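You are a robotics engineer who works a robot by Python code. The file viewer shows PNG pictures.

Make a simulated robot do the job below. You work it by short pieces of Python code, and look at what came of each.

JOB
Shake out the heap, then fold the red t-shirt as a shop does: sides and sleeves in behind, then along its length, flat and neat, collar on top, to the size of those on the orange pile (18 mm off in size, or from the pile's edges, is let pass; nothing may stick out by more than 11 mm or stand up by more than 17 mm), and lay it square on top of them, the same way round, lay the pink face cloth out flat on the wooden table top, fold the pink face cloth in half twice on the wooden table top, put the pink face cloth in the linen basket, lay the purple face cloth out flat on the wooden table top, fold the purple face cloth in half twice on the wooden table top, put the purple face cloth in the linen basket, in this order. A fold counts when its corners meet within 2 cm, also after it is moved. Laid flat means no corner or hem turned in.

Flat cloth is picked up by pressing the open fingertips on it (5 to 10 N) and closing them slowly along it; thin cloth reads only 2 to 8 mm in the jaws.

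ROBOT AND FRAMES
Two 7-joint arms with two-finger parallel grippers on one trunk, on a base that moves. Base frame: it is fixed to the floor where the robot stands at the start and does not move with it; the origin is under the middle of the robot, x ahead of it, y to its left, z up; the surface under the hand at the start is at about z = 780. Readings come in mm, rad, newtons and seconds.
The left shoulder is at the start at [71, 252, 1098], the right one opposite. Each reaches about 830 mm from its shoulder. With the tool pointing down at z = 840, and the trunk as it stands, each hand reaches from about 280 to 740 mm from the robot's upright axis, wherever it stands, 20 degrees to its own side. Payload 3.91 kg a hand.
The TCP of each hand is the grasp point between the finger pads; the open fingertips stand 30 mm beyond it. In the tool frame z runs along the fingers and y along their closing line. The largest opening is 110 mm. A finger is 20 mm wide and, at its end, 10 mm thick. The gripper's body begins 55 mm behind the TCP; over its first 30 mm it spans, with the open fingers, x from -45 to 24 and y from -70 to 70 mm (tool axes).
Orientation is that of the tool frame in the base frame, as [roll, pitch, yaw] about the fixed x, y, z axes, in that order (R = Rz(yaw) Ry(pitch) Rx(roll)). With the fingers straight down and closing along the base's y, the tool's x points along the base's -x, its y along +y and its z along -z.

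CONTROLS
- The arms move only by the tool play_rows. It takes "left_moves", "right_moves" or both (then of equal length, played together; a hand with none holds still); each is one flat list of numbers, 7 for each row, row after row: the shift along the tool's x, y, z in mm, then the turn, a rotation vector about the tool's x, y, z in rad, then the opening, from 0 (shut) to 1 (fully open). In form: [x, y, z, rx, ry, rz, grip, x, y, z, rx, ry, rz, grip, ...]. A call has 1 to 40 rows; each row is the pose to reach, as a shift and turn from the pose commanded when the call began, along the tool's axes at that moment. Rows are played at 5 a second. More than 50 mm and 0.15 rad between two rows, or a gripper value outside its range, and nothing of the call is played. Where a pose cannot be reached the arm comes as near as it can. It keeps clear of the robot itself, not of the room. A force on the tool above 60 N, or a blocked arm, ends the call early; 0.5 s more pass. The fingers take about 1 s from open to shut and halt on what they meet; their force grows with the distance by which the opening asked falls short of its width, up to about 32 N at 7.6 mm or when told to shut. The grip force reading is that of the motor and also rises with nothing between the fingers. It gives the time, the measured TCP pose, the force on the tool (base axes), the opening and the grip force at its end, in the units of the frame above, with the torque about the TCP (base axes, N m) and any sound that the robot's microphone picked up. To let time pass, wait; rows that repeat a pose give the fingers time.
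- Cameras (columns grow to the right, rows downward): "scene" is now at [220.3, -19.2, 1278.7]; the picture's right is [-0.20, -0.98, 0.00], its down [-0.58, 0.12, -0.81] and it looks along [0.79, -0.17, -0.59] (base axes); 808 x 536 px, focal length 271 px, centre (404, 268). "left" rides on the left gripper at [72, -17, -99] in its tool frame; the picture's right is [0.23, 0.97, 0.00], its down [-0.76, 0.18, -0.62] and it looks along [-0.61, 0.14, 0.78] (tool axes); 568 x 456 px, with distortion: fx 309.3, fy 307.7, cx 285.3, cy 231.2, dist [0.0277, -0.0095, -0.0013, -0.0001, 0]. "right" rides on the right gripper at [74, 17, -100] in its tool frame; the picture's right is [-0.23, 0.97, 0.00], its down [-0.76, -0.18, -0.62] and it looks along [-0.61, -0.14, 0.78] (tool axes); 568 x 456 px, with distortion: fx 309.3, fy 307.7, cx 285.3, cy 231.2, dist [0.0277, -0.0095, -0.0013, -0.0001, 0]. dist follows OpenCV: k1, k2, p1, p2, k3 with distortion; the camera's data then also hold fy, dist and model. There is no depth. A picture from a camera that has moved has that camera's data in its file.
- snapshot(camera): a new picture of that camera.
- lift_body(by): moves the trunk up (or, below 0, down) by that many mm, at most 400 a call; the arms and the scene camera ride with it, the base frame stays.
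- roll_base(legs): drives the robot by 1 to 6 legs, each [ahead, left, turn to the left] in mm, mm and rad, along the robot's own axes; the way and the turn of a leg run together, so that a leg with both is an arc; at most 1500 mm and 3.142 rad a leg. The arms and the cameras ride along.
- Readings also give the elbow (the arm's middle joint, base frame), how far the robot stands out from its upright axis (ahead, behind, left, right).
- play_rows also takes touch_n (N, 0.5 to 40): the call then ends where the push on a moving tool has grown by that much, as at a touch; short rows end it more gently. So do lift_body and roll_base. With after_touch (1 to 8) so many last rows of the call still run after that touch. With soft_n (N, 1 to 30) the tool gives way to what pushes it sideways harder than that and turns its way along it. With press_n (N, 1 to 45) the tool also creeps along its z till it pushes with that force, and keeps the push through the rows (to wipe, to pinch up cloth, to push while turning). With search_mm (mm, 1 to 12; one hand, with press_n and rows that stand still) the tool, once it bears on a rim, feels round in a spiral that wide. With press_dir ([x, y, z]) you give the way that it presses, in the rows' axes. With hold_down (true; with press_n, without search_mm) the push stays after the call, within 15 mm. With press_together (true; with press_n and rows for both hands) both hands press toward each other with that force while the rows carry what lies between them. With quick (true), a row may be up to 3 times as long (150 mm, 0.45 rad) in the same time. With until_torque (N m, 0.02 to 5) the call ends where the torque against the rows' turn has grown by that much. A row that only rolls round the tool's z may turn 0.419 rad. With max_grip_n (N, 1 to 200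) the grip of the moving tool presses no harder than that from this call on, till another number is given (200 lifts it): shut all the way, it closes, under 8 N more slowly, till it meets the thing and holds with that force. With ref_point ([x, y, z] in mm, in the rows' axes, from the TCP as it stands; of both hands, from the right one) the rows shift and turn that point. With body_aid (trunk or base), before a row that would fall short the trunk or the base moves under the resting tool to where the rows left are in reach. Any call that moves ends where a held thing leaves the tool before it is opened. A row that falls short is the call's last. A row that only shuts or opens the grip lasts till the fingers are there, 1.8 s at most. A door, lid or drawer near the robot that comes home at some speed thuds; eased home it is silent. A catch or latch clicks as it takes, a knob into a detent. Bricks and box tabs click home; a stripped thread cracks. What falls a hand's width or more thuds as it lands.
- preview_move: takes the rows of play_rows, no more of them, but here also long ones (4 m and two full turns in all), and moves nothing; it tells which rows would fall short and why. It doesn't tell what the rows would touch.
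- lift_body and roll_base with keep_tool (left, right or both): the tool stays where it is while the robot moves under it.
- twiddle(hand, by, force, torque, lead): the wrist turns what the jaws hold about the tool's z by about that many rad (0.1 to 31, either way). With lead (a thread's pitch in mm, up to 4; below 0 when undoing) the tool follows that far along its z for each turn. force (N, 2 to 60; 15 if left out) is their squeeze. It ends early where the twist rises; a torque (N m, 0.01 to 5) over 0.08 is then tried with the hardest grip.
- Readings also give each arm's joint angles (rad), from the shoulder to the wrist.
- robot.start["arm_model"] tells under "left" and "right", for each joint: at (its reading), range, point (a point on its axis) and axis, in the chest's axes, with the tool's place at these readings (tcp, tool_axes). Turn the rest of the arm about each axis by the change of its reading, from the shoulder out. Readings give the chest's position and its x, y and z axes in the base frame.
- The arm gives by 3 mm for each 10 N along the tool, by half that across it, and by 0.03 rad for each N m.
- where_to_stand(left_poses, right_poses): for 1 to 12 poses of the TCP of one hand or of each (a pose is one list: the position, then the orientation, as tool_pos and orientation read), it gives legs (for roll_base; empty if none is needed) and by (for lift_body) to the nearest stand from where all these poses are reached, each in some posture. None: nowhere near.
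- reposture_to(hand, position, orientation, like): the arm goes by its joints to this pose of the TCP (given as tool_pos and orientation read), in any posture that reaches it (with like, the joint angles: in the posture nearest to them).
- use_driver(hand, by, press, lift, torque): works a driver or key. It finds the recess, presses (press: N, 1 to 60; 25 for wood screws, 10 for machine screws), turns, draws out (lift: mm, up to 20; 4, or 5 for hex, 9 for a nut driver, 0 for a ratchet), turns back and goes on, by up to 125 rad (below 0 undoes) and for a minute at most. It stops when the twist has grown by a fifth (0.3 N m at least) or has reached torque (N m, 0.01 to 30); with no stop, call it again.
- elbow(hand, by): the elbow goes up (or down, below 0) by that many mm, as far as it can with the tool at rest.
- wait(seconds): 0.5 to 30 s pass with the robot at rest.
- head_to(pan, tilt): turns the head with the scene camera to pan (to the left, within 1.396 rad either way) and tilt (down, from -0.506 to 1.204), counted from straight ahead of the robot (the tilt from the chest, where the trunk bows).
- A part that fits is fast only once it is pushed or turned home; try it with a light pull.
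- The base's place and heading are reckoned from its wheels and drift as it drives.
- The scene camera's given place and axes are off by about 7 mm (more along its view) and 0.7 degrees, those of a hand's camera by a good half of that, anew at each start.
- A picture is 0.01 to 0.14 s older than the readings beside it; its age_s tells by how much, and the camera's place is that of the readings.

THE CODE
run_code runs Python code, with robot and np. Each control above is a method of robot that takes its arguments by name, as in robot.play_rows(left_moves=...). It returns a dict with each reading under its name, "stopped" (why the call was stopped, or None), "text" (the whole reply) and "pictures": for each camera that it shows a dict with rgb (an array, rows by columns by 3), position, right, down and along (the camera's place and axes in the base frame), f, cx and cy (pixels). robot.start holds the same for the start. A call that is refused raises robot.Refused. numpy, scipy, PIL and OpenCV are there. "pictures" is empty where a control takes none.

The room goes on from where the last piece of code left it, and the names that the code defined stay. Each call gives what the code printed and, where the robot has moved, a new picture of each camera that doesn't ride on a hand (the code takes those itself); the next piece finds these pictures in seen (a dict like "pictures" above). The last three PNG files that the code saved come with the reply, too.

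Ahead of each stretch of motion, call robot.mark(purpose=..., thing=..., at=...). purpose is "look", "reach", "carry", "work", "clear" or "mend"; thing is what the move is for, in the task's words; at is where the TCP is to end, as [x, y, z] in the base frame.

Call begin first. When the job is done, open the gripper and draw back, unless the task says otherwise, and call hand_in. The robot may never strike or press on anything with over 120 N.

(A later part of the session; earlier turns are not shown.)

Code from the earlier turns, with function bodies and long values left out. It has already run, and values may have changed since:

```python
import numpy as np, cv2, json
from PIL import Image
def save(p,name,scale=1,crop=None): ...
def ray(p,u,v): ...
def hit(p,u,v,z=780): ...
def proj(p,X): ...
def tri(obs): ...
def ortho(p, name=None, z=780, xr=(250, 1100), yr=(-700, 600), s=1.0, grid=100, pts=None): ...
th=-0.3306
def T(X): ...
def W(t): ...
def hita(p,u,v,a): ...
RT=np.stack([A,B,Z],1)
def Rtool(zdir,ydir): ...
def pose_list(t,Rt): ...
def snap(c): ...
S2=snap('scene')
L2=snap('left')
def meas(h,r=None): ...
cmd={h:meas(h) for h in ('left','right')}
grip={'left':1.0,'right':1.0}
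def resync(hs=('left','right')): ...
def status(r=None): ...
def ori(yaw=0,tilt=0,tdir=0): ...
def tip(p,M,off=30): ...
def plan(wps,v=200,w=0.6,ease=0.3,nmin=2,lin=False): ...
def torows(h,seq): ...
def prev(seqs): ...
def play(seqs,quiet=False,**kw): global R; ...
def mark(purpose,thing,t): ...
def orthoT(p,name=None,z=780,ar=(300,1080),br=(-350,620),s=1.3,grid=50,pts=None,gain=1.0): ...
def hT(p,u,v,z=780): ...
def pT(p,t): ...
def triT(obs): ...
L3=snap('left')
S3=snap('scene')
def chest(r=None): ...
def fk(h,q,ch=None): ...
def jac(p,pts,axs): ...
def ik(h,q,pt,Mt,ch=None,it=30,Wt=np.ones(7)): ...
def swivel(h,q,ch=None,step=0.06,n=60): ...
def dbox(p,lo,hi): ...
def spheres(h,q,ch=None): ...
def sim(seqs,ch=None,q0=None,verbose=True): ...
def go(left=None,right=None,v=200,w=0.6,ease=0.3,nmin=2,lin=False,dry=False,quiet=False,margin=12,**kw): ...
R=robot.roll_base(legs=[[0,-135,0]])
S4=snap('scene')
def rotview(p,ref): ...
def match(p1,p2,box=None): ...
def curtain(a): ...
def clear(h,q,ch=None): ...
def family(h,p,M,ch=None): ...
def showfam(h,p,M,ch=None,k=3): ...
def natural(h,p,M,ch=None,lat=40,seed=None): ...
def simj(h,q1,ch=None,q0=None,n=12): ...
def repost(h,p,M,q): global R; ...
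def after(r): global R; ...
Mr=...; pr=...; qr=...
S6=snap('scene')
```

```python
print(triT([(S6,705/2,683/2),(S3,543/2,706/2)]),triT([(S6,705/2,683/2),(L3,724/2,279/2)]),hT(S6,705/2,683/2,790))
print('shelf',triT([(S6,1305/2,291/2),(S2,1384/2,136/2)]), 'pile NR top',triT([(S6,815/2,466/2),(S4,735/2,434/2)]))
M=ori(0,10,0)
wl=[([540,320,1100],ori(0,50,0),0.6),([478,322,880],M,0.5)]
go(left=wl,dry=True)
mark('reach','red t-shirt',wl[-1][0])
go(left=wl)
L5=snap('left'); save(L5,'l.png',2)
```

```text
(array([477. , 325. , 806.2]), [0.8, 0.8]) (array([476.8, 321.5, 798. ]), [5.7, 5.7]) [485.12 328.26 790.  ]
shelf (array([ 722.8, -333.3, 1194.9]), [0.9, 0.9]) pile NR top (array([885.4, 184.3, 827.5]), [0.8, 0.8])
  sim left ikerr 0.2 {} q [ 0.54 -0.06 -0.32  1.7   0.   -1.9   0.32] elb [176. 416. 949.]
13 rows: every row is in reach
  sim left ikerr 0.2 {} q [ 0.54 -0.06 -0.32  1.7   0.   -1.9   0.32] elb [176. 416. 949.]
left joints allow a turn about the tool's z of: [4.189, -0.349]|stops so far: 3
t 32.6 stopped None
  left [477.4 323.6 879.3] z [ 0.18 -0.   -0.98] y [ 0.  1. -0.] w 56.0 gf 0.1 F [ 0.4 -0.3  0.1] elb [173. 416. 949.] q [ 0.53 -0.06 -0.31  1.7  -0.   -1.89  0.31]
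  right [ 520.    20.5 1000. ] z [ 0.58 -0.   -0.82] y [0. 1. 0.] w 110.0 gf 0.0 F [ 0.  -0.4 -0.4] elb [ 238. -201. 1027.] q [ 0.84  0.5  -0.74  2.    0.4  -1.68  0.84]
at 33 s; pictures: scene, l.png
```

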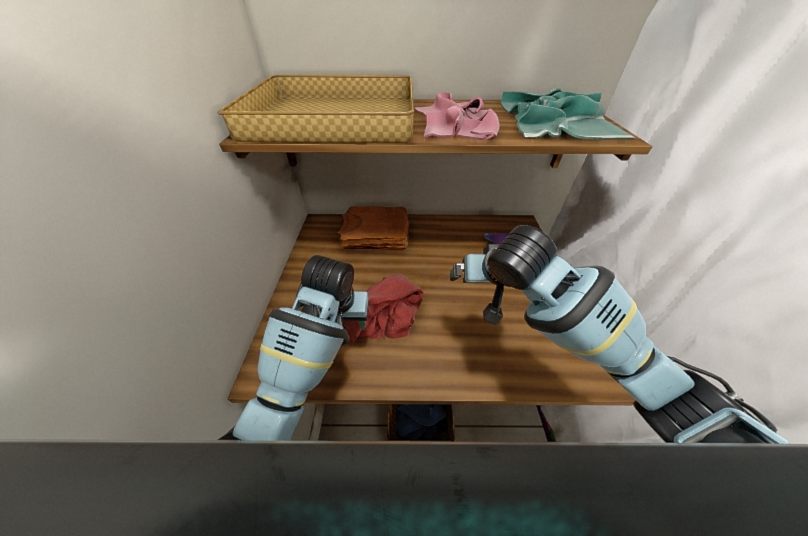

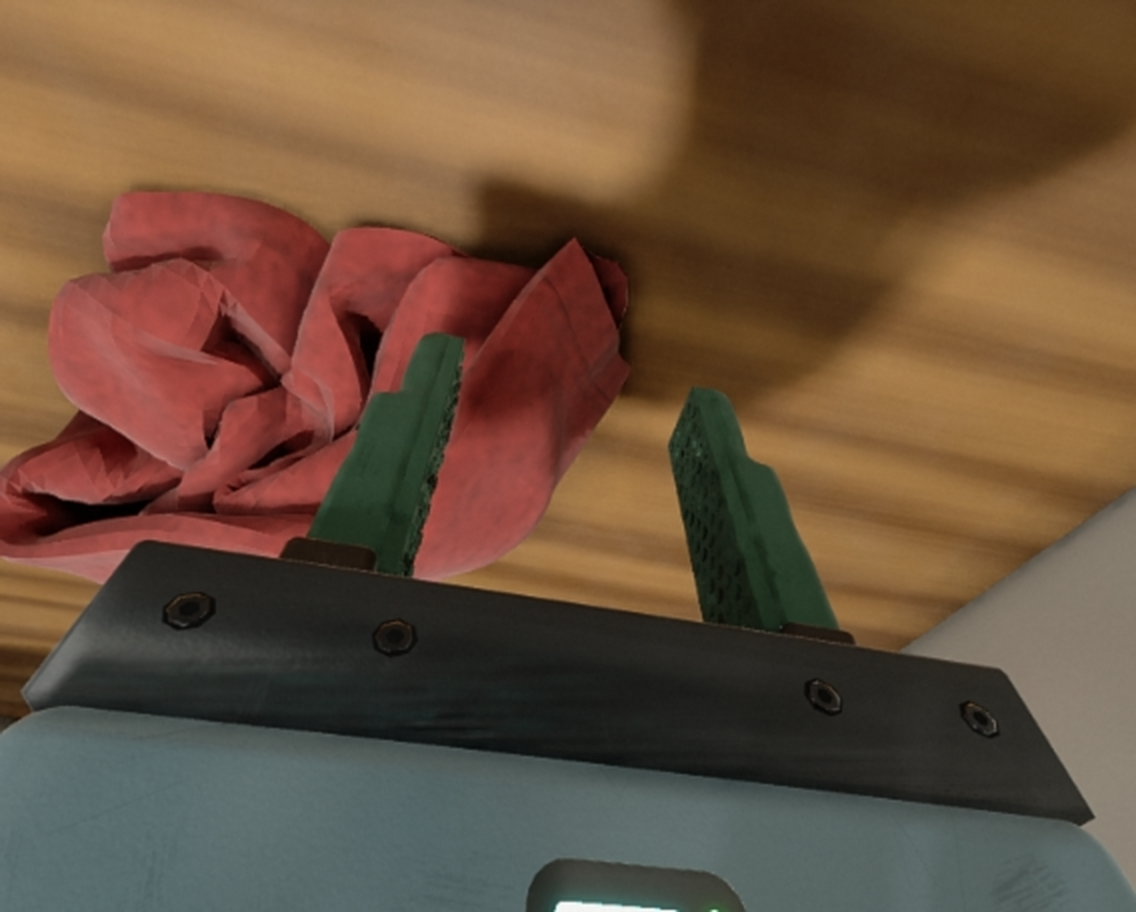

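```python
def enh(p,name,scale,crop,gamma=0.7):
    a=p['rgb'][crop[1]:crop[3],crop[0]:crop[2]].astype(float)/255
    a=np.clip(a/np.percentile(a.max(2),99.5),0,1)**gamma
    Image.fromarray((a*255).astype(np.uint8)).resize((int(a.shape[1]*scale),int(a.shape[0]*scale)),Image.BICUBIC).save(name)
enh(L5,'c1.png',7,(200,100,340,300))
enh(L3,'c2.png',8,(290,120,400,270))
print(triT([(L5,575/2,238/2),(L3,724/2,279/2),(L2,879/2,322/2)]),triT([(L5,575/2,238/2),(S6,705/2,683/2)]))
for z in (785,795,805): print(z,hT(L5,575/2,238/2,z),hT(L5,626/2,365/2,z),hT(L5,565/2,440/2,z))
```

```text
(array([479.9, 321.6, 785.8]), [3.2, 2.5, 0.8]) (array([458.4, 318.7, 835.3]), [1.6, 1.6])
785 [483.55 323.2  785.  ] [527.44 352.58 785.  ] [572.33 339.5  785.  ]
795 [478.2  322.32 795.  ] [519.62 350.06 795.  ] [561.99 337.72 795.  ]
805 [472.84 321.45 805.  ] [511.8  347.54 805.  ] [551.66 335.93 805.  ]
at 33 s; pictures: c1.png, c2.png
```

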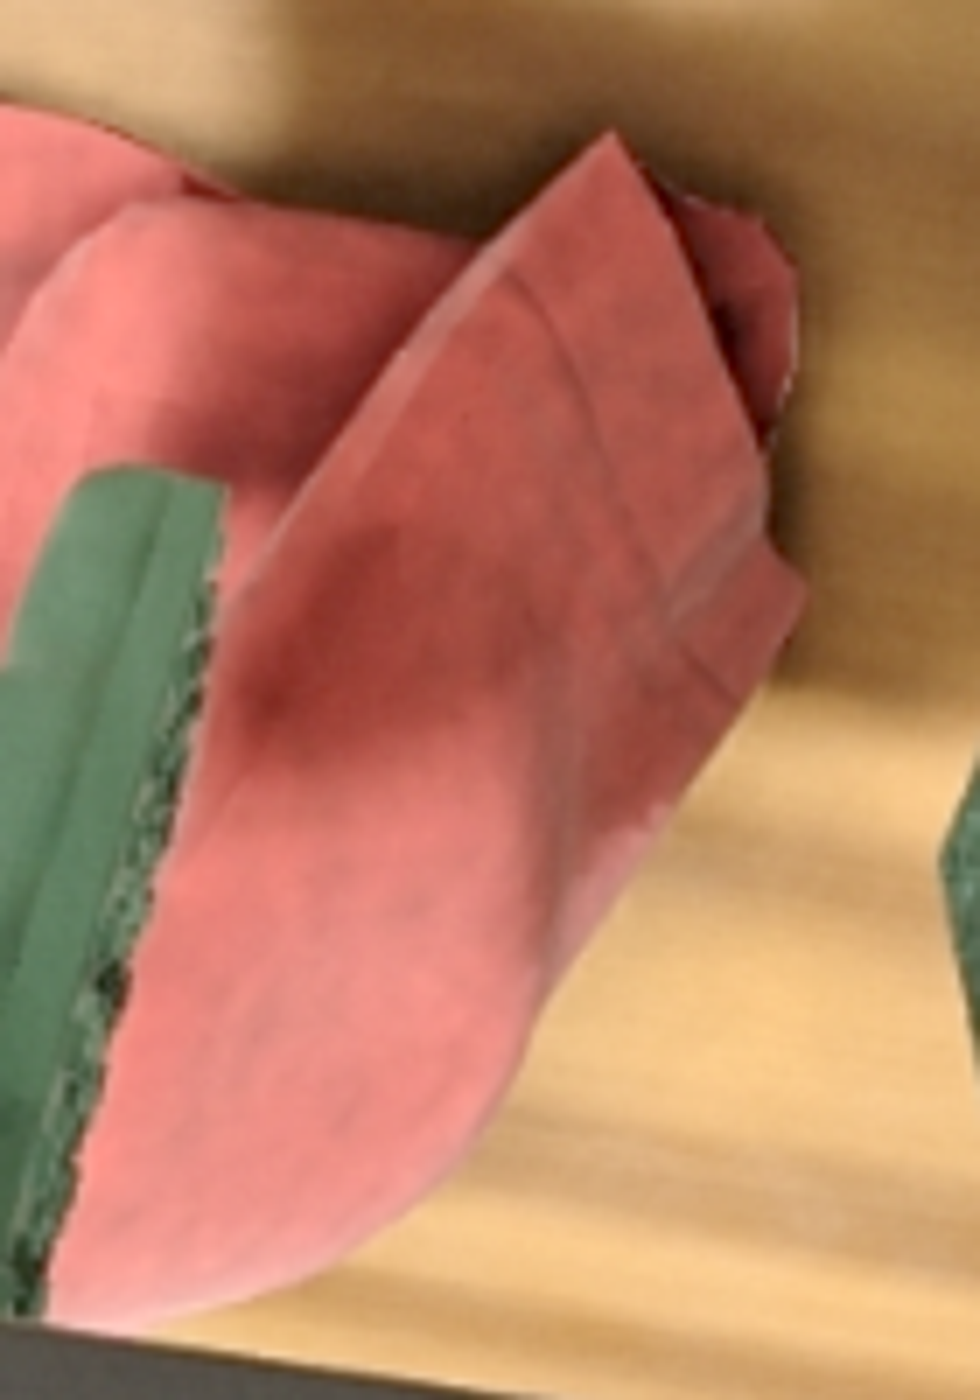

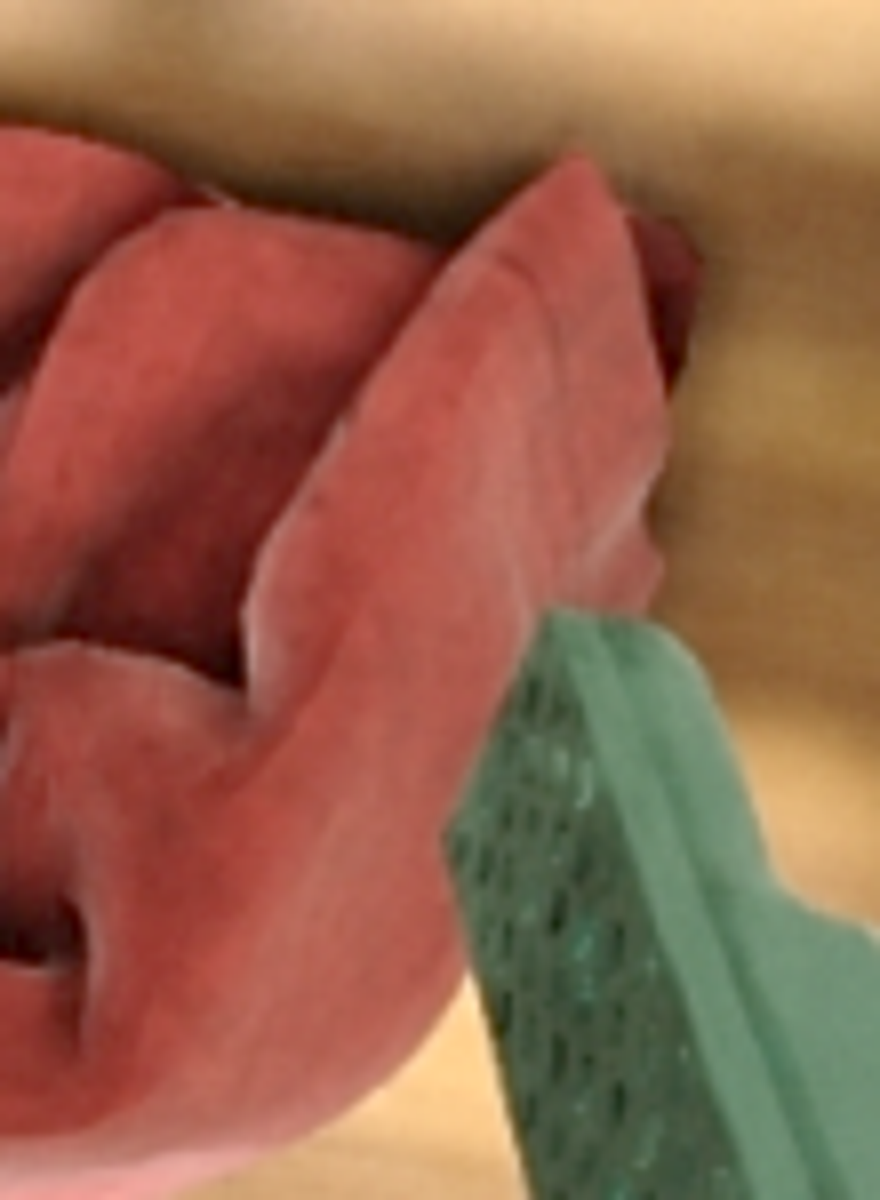

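```python
M=ori(0,10,0)
tp=np.array([503,332,800.])
mark('reach','red t-shirt',tip(tp,M))
go(left=[(tip(tp+[0,0,12],M),M,0.42)],v=120,quiet=True)
go(left=[(tip([503,332,770],M),M,0.42)],v=25,ease=0.01,touch_n=4)
print('tip',cmd['left'][0]+cmd['left'][1][:,2]*30)
L6=snap('left'); save(L6,'l.png',2)
```

```text
left joints allow a turn about the tool's z of: [4.014, -0.524]|stops so far: 3
  sim left ikerr 0.0 {'table': (68, 'body')} q [ 0.52 -0.05 -0.29  1.45  0.01 -1.63  0.29] elb [172. 421. 947.]
left joints allow a turn about the tool's z of: [4.014, -0.524]|stops so far: 3|stopped in row 7 (left hand): the force on the tool changed by as much as was asked; the commanded pose now lies on the row's line, as far along as the tool got
t 35.7 stopped stopped in row 7 (left hand): the force on the tool changed by as much as was asked; the commanded pose now lies on the row's line, as far along as the tool got
  left [498.3 333.6 817.9] z [ 0.18 -0.   -0.98] y [ 0.  1. -0.] w 47.0 gf 0.0 F [0.3 0.  2.5] elb [175. 422. 948.] q [ 0.53 -0.04 -0.29  1.5   0.01 -1.68  0.29]
  right [519.6  20.4 999.8] z [ 0.58 -0.   -0.82] y [0. 1. 0.] w 110.0 gf 0.0 F [-0.4 -0.4 -0.4] elb [ 238. -201. 1026.] q [ 0.84  0.5  -0.74  2.    0.4  -1.68  0.84]
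tip [503.5  333.62 788.36]
at 36 s; pictures: scene, l.png
```

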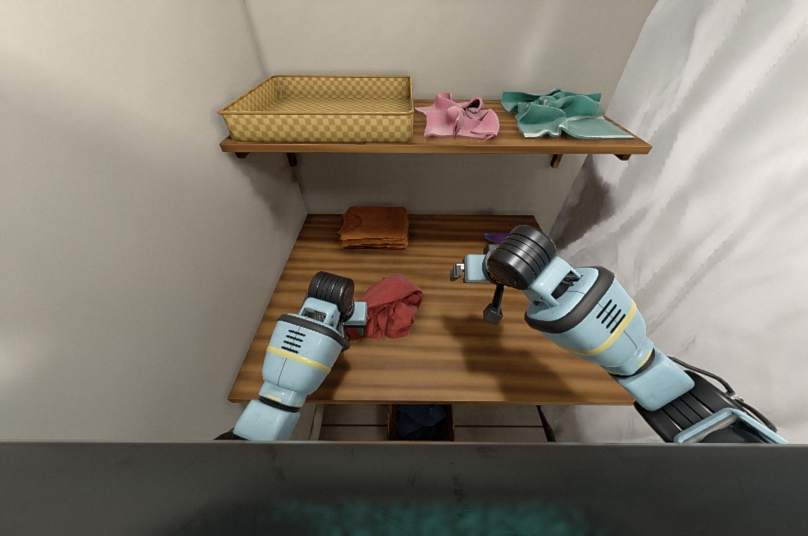

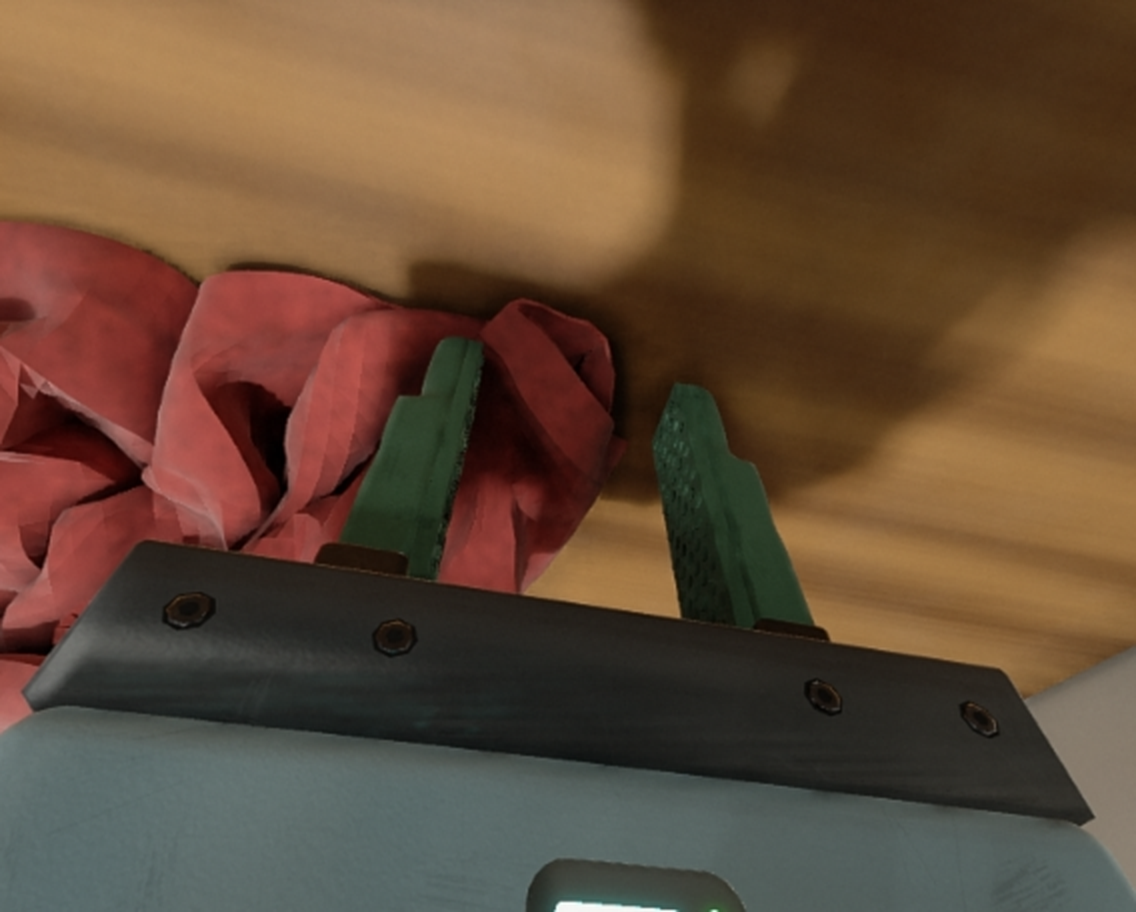

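```python
def close(hs,g=0.0,n=5,**kw):
    seqs={h:[(cmd[h][0],cmd[h][1],grip[h]+(g-grip[h])*(i+1)/n) for i in range(n)]+[(cmd[h][0],cmd[h][1],g)] for h in hs}
    return play(seqs,**kw)
mark('work','red t-shirt',cmd['left'][0])
close(['left'],n=3)
wl=[([500,325,950],ori(0,20,0)),([520,270,1200],ori(-15,55,-15)),([530,230,1420],ori(-25,75,-25))]
mark('work','red t-shirt',wl[-1][0])
go(left=wl,v=230)
S7=snap('scene'); save(S7,'s.png',2); R7=snap('right'); save(R7,'r.png',2)
```

```text
left joints allow a turn about the tool's z of: [4.014, -0.524]|stops so far: 3
t 42.0 stopped None
  left [498.7 333.7 817.8] z [ 0.17 -0.   -0.98] y [0. 1. 0.] w 3.5 gf 31.5 F [0.2 0.1 2.8] elb [176. 422. 949.] q [ 0.53 -0.04 -0.29  1.49  0.01 -1.68  0.29]
  right [ 519.8   20.4 1000. ] z [ 0.58 -0.   -0.82] y [0. 1. 0.] w 110.0 gf 0.0 F [-0.2 -0.3 -0.5] elb [ 238. -201. 1026.] q [ 0.84  0.5  -0.74  2.    0.4  -1.68  0.84]
  sim left ikerr 0.0 {} q [ 1.39 -0.26 -0.23  1.9   0.15 -1.8   0.12] elb [ 342.  354. 1165.]
left joints allow a turn about the tool's z of: [4.712, -0.698]|stops so far: 3
t 45.7 stopped None
  left [ 529.6  228.4 1419.6] z [ 0.87 -0.41 -0.26] y [0.42 0.91 0.  ] w 3.5 gf 31.5 F [ 0.3 -1.8 -2.1] elb [ 354.  399. 1175.] q [ 1.43 -0.12 -0.34  1.9   0.29 -1.76  0.28]
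  right [519.9  20.5 999.6] z [ 0.57 -0.   -0.82] y [0. 1. 0.] w 110.0 gf 0.1 F [-0.2 -0.3 -0.8] elb [ 238. -201. 1027.] q [ 0.84  0.5  -0.74  2.    0.4  -1.68  0.84]
at 47 s; pictures: scene, s.png, r.png
```

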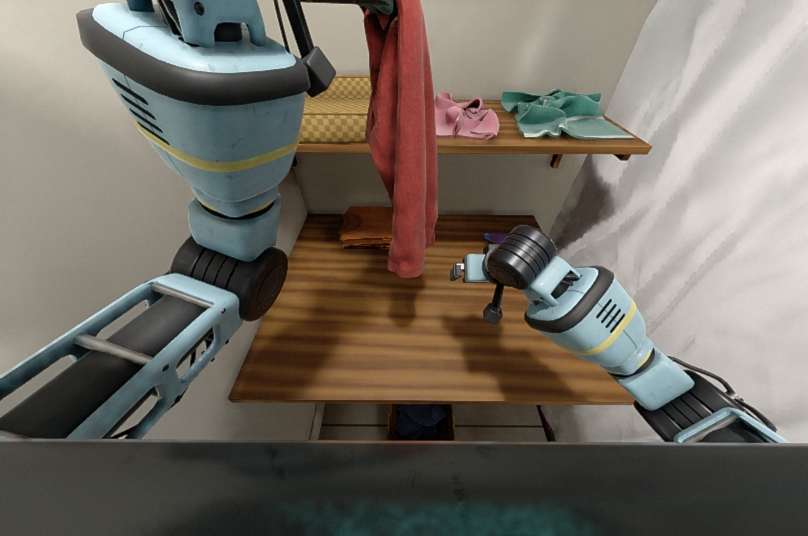

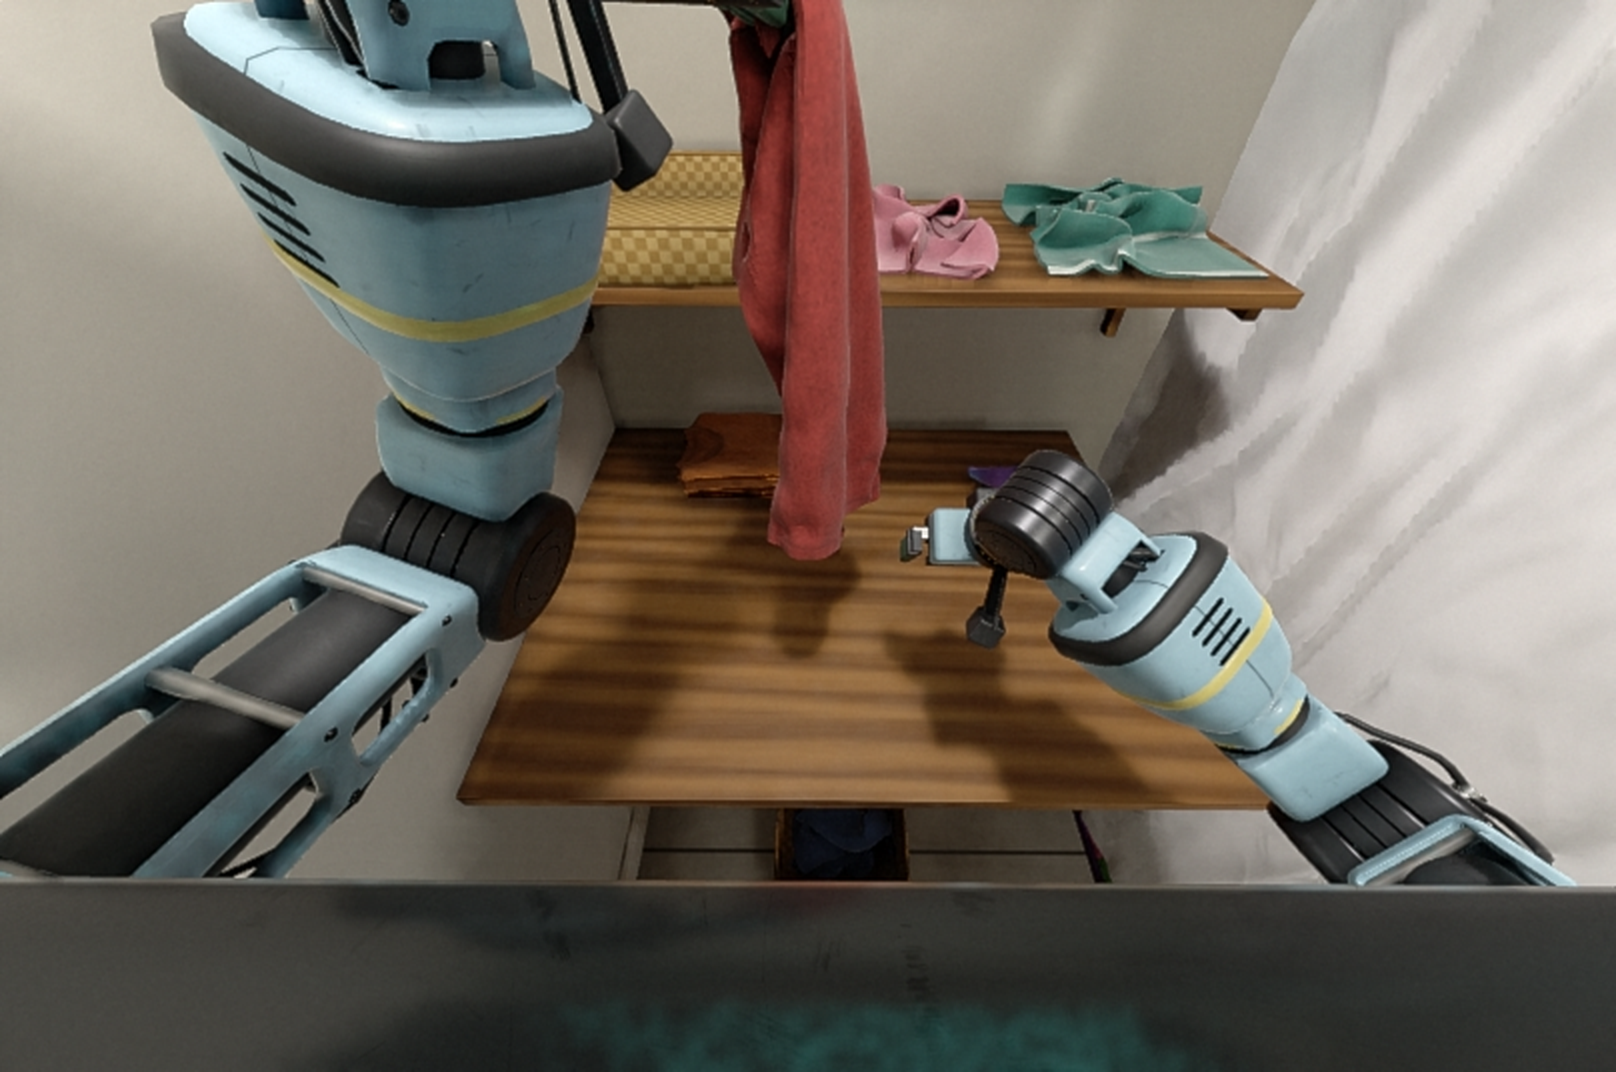

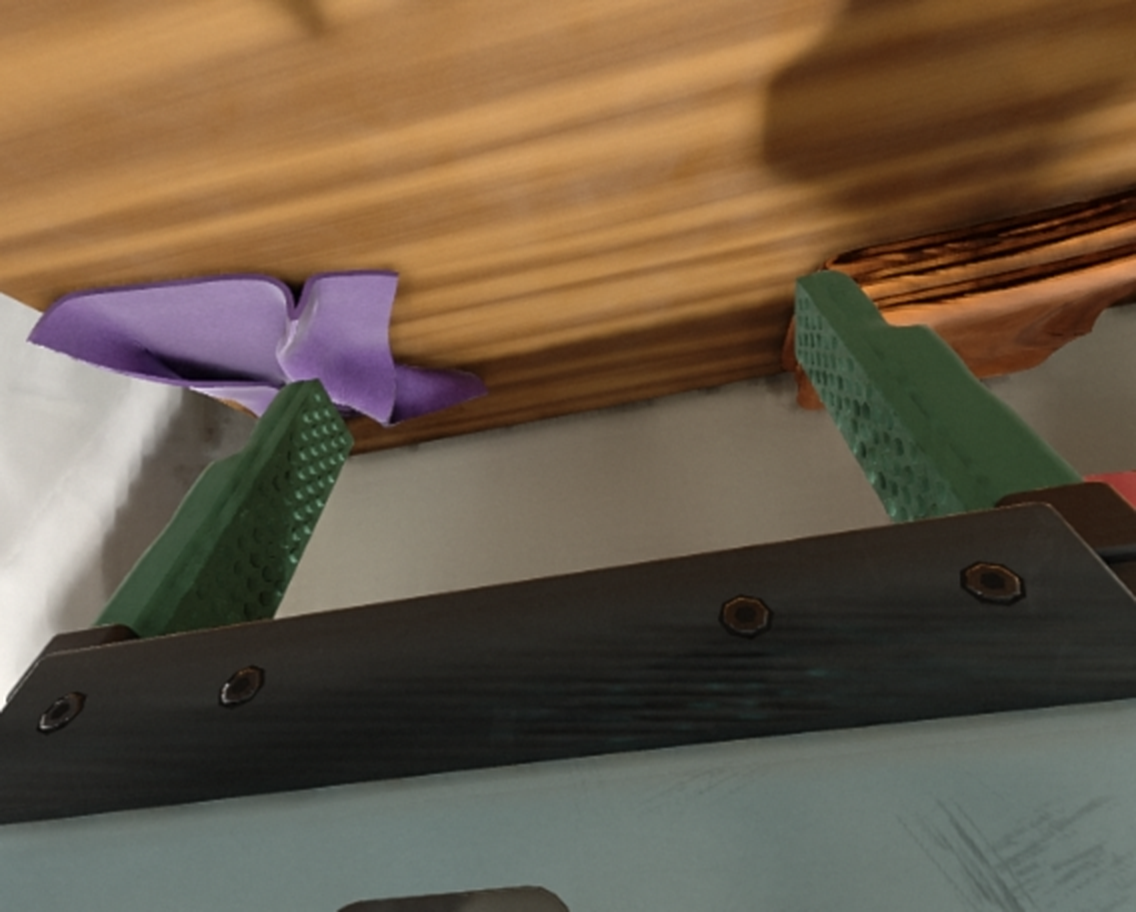

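```python
def ha(p,u,v,a): return T(hita(p,u,v,a))
for n,(u,v) in dict(bot=(805,558),r=(878,498),l=(735,270),top=(780,20)).items(): print(n,ha(S7,u/2,v/2,545).round())
def snapavg(c,n=4):
    ps=[snap(c) for _ in range(n)]; p=dict(ps[-1]); p['rgb']=np.mean([q['rgb'] for q in ps],0).round().astype(np.uint8); return p
S7=snapavg('scene')
enh(S7,'c1.png',5,(345,0,465,290),0.8)
L7=snap('left'); save(L7,'l.png',2)
```

```text
bot [545. 198. 966.]
r [ 545.  123. 1058.]
l [ 545.  248. 1280.]
top [ 545.  210. 1412.]
at 48 s; pictures: c1.png, l.png
```

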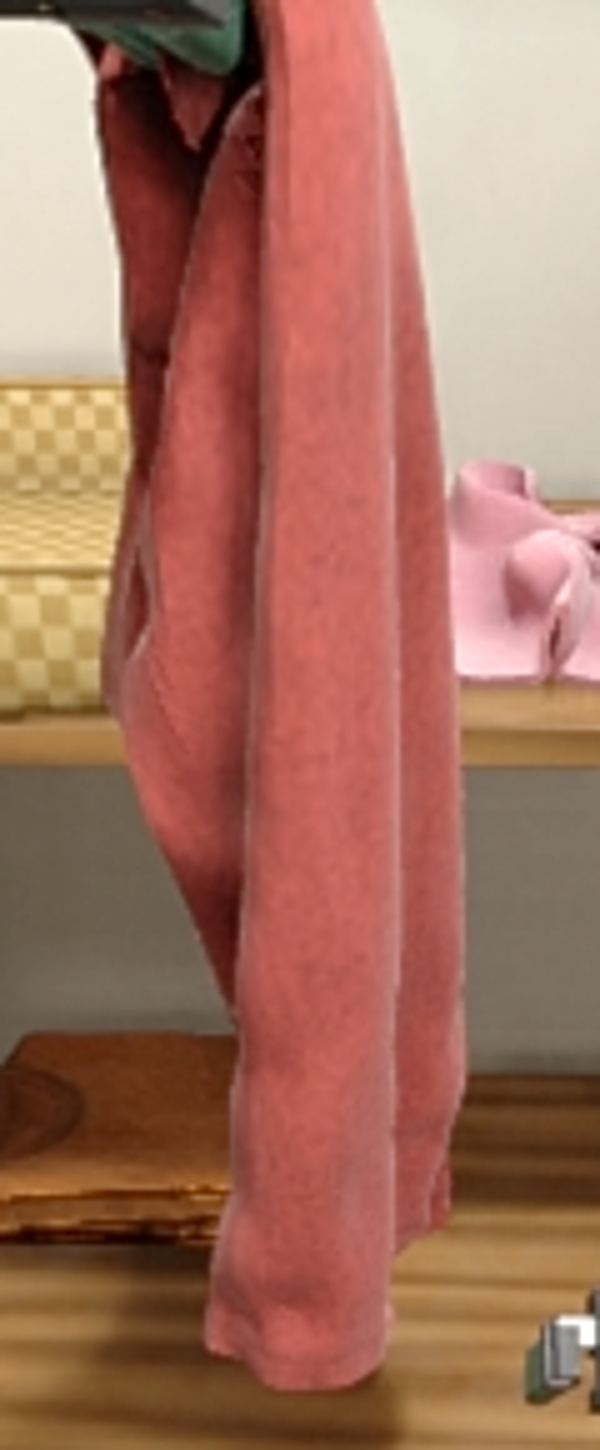

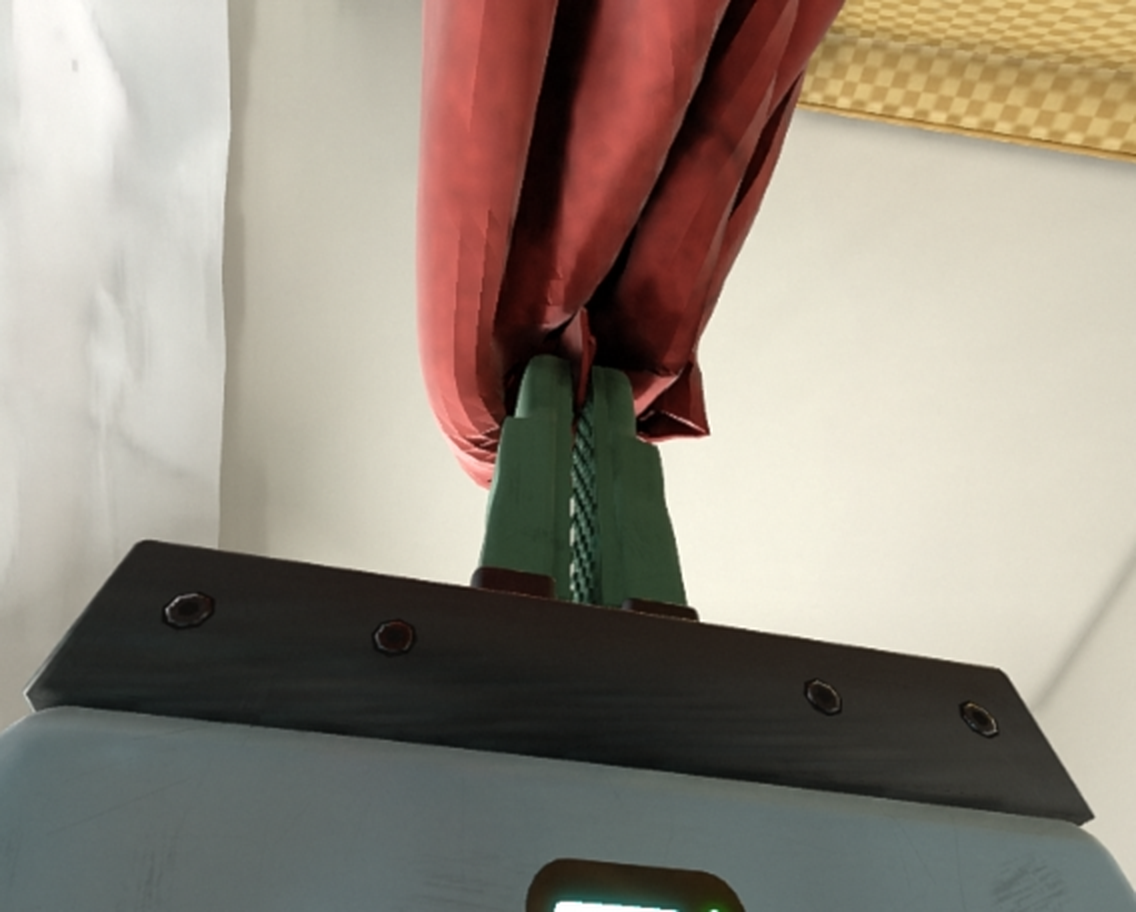

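```python
wr=[([500,-10,960],ori(55,85,55),0.9)]
mark('reach','red t-shirt',wr[-1][0])
go(right=wr)
R8=snapavg('right',2); S8=snapavg('scene',2)
Image.fromarray(R8['rgb'][::-1,::-1]).resize((1136,912),Image.LANCZOS).save('r.png')
```

```text
sim right ikerr 0.2 {'curtain': (71, 'elbow')} q [ 1.12  1.06 -1.61  1.72  0.75  0.45  0.33] elb [ 189. -333. 1138.]
right joints allow a turn about the tool's z of: [2.967, -4.887]|stops so far: 3
t 50.7 stopped None
  left [ 529.6  228.8 1418.9] z [ 0.87 -0.41 -0.26] y [0.42 0.91 0.  ] w 3.5 gf 32.0 F [ 0.2 -1.8 -1.7] elb [ 354.  399. 1174.] q [ 1.43 -0.12 -0.34  1.9   0.29 -1.77  0.28]
  right [499.7  -9.9 960. ] z [ 0.57  0.82 -0.09] y [-0.82  0.57  0.  ] w 100.2 gf 0.1 F [ 0.9 -0.4 -0.3] elb [ 184. -333. 1131.] q [ 1.06  1.06 -1.53  1.72  0.67  0.43  0.4 ]
at 51 s; pictures: scene, r.png
```

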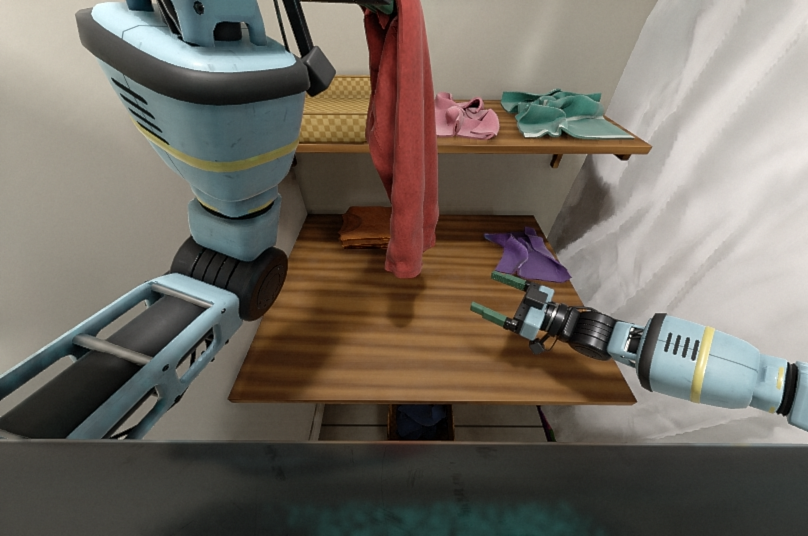

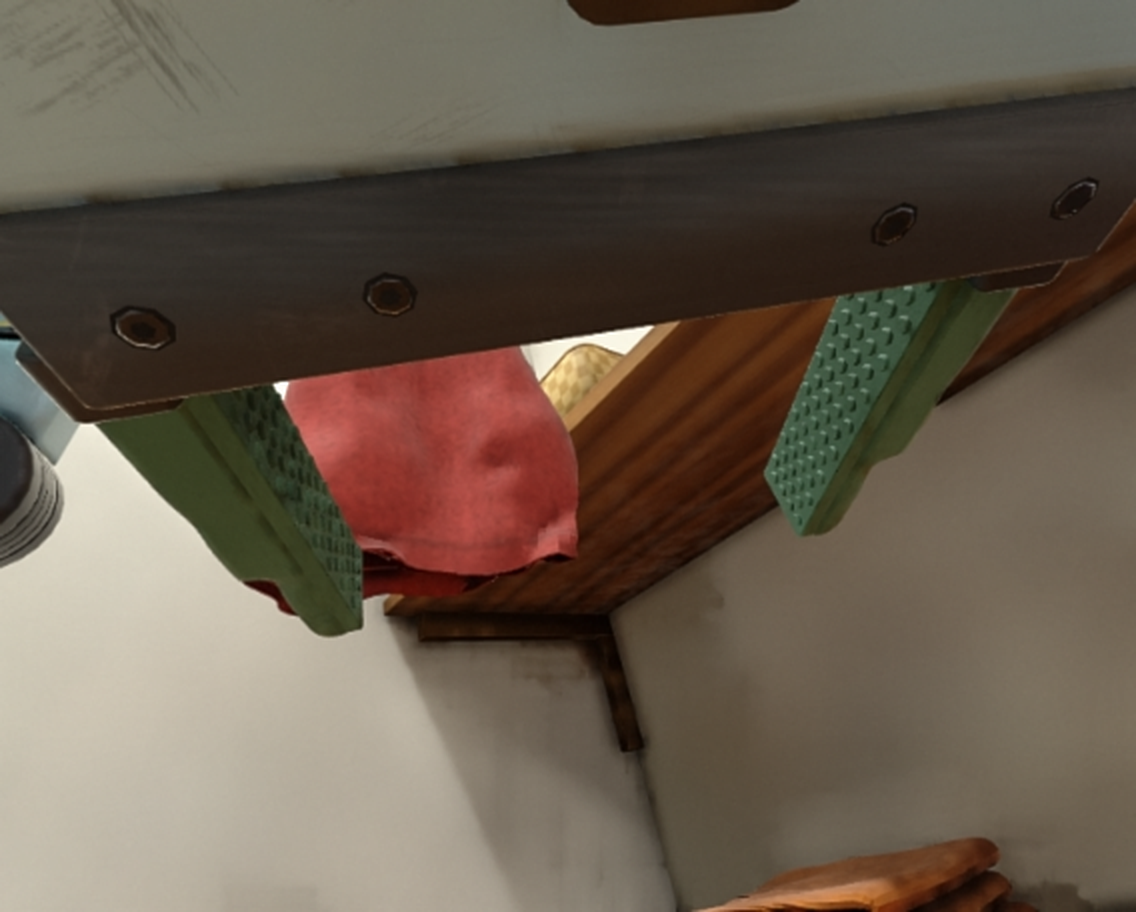

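```python
R8f=dict(R8); R8f['rgb']=R8['rgb'][::-1,::-1]
enh(R8f,'c1.png',6,(100,160,310,330),0.7)
def unf(u,v): return 567-u,455-v
print(triT([(R8,*unf(577/2,557/2)),(S8,436/1,245)]))
print(triT([(R8,*unf(248/2,583/2)),(S8,410,277)]))
print(triT([(R8,*unf(290/2,613/2)),(S8,398,277)]))
enh(S8,'c2.png',10,(355,60,445,200),0.8)
enh(L7,'c3.png',4,(190,0,440,260),0.6)
```

```text
(array([ 614.6,  119. , 1010. ]), [1.7, 1.7])
(array([ 490.3,  185. , 1027.1]), [4.6, 4.6])
(array([ 508.3,  206.2, 1016.7]), [2.5, 2.5])
at 51 s; pictures: c1.png, c2.png, c3.png
```

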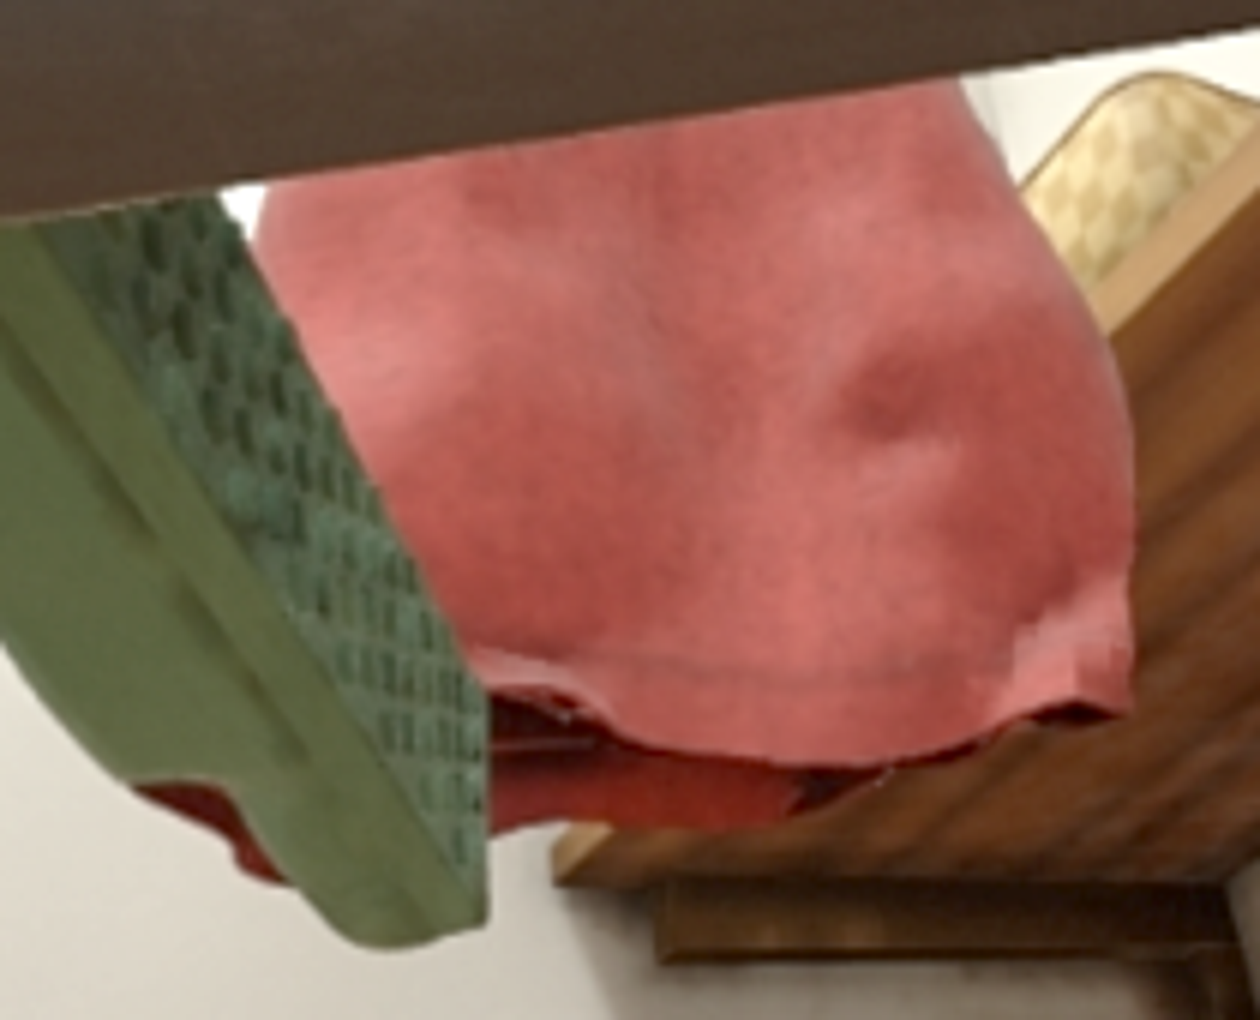

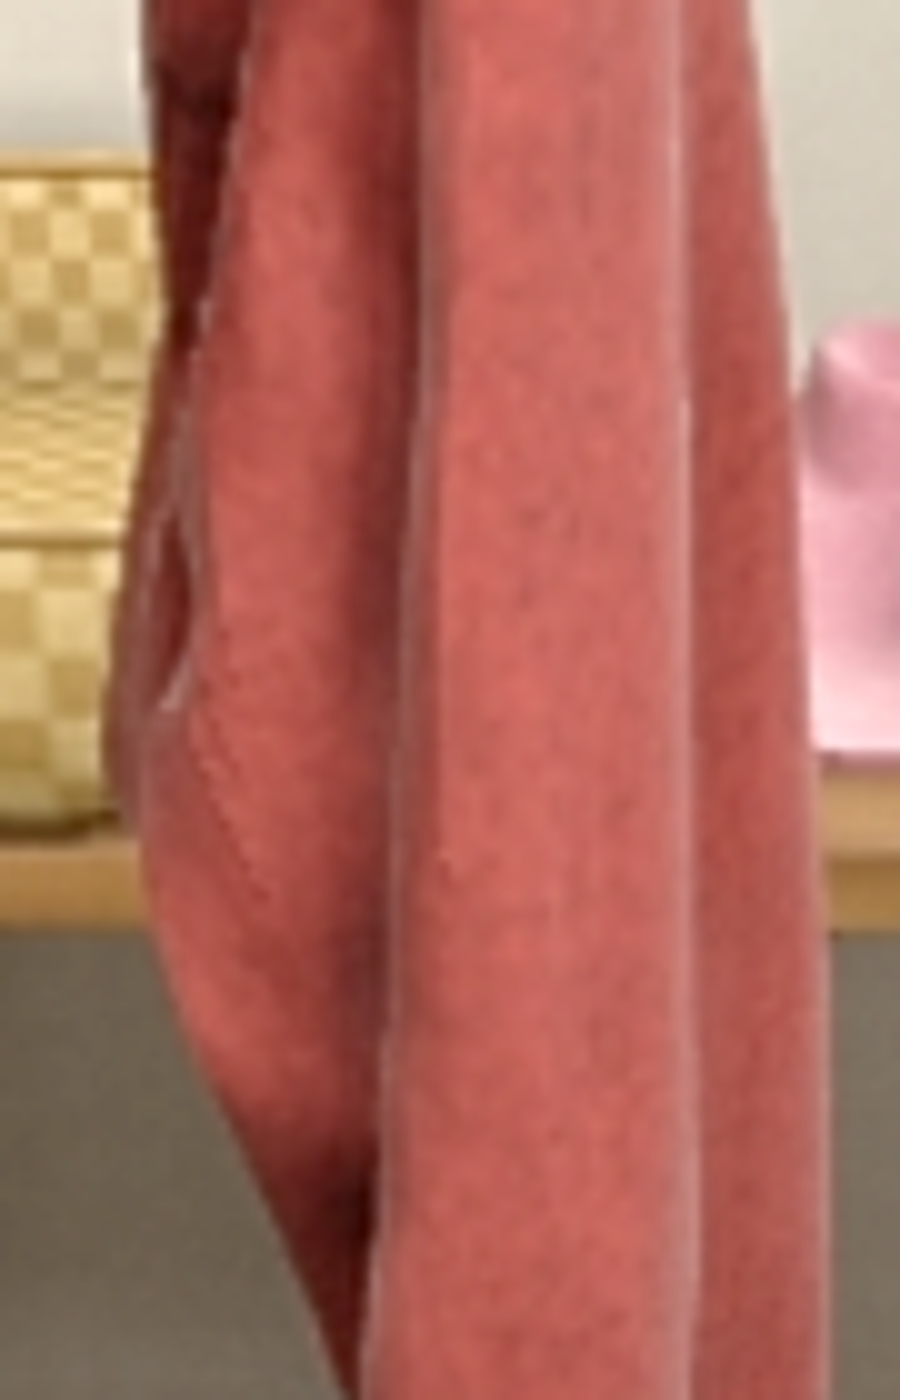

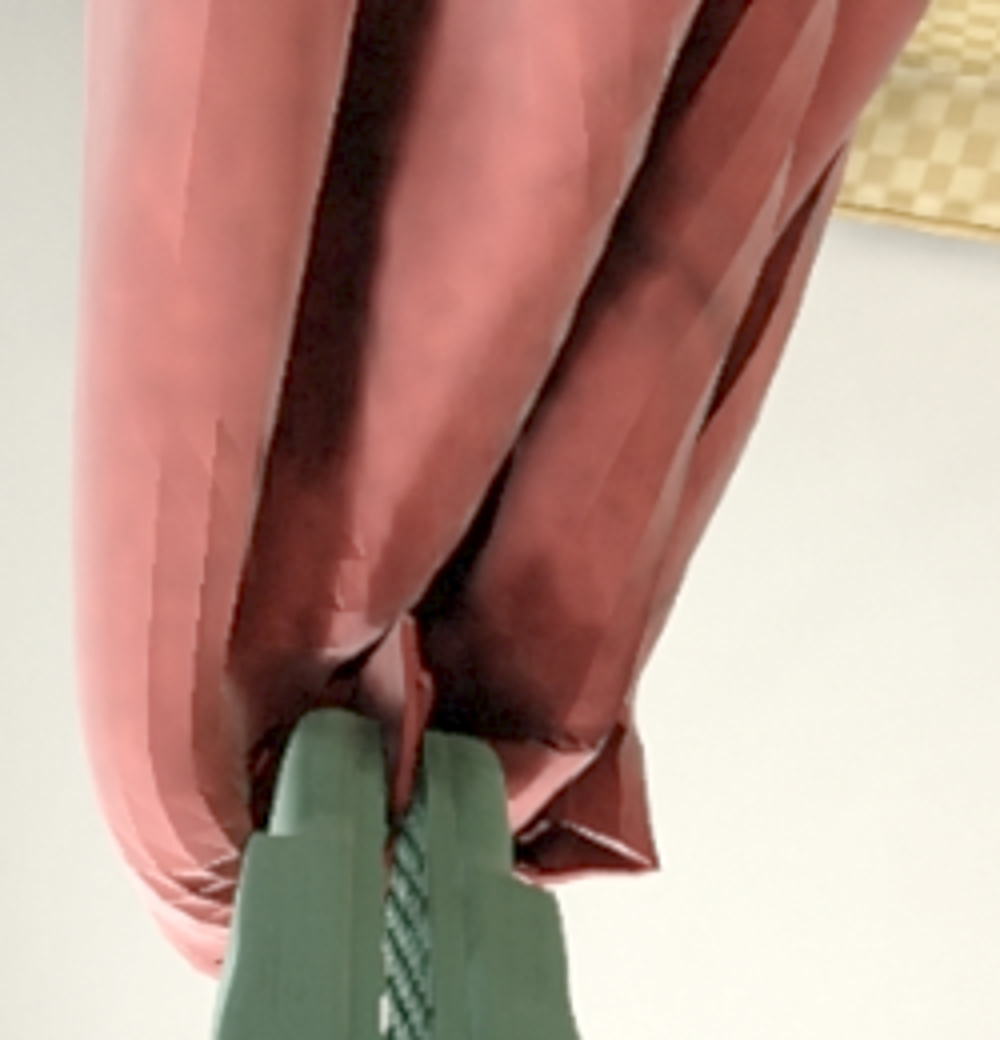

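```python
wl=[([580,120,1300],ori(35,65,25))]
wr=[([470,-90,1060],ori(35,75,35),0.9)]
go(left=wl,right=wr,dry=True)
mark('work','red t-shirt',wl[-1][0])
go(left=wl,right=wr,v=150,quiet=True); status()
S9=snapavg('scene',3); R9=snapavg('right',2)
enh(S9,'c1.png',4,(350,20,560,340),0.8)
Image.fromarray(R9['rgb'][::-1,::-1]).resize((1136,912),Image.LANCZOS).save('r.png')
```

```text
sim left ikerr 0.1 {} q [ 1.63 -0.37 -0.93  1.12 -0.15 -1.95  1.3 ] elb [ 333.  302. 1232.]
  sim right ikerr 0.3 {'curtain': (43, 'elbow')} q [ 0.13  1.15 -0.2   2.19  0.96 -0.32  0.13] elb [  59. -360. 1107.]
  arm-arm 194
10 rows: every row is in reach
left joints allow a turn about the tool's z of: [4.712, -2.443]|right joints allow a turn about the tool's z of: [2.967, -4.887]|the left forearm leant on something, up to 30 N|stops so far: 4|stopped in row 1 (left hand): the arm was blocked; the commanded pose is now the measured one
t 52.4 stopped stopped in row 1 (left hand): the arm was blocked; the commanded pose is now the measured one
  left [ 529.2  226.6 1418.1] z [ 0.88 -0.41 -0.26] y [0.42 0.91 0.  ] w 3.5 gf 32.3 F [ 0.6 -1.7 -1.8] elb [ 357.  523. 1249.] q [ 1.68  0.29 -0.76  1.91  0.65 -1.52  0.75]
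  right [499.9  -9.6 959.8] z [ 0.57  0.82 -0.09] y [-0.82  0.57  0.  ] w 100.2 gf 0.0 F [ 0.5 -0.  -0.4] elb [ 184. -333. 1131.] q [ 1.06  1.06 -1.53  1.72  0.67  0.43  0.39]
at 53 s; pictures: scene, c1.png, r.png
```

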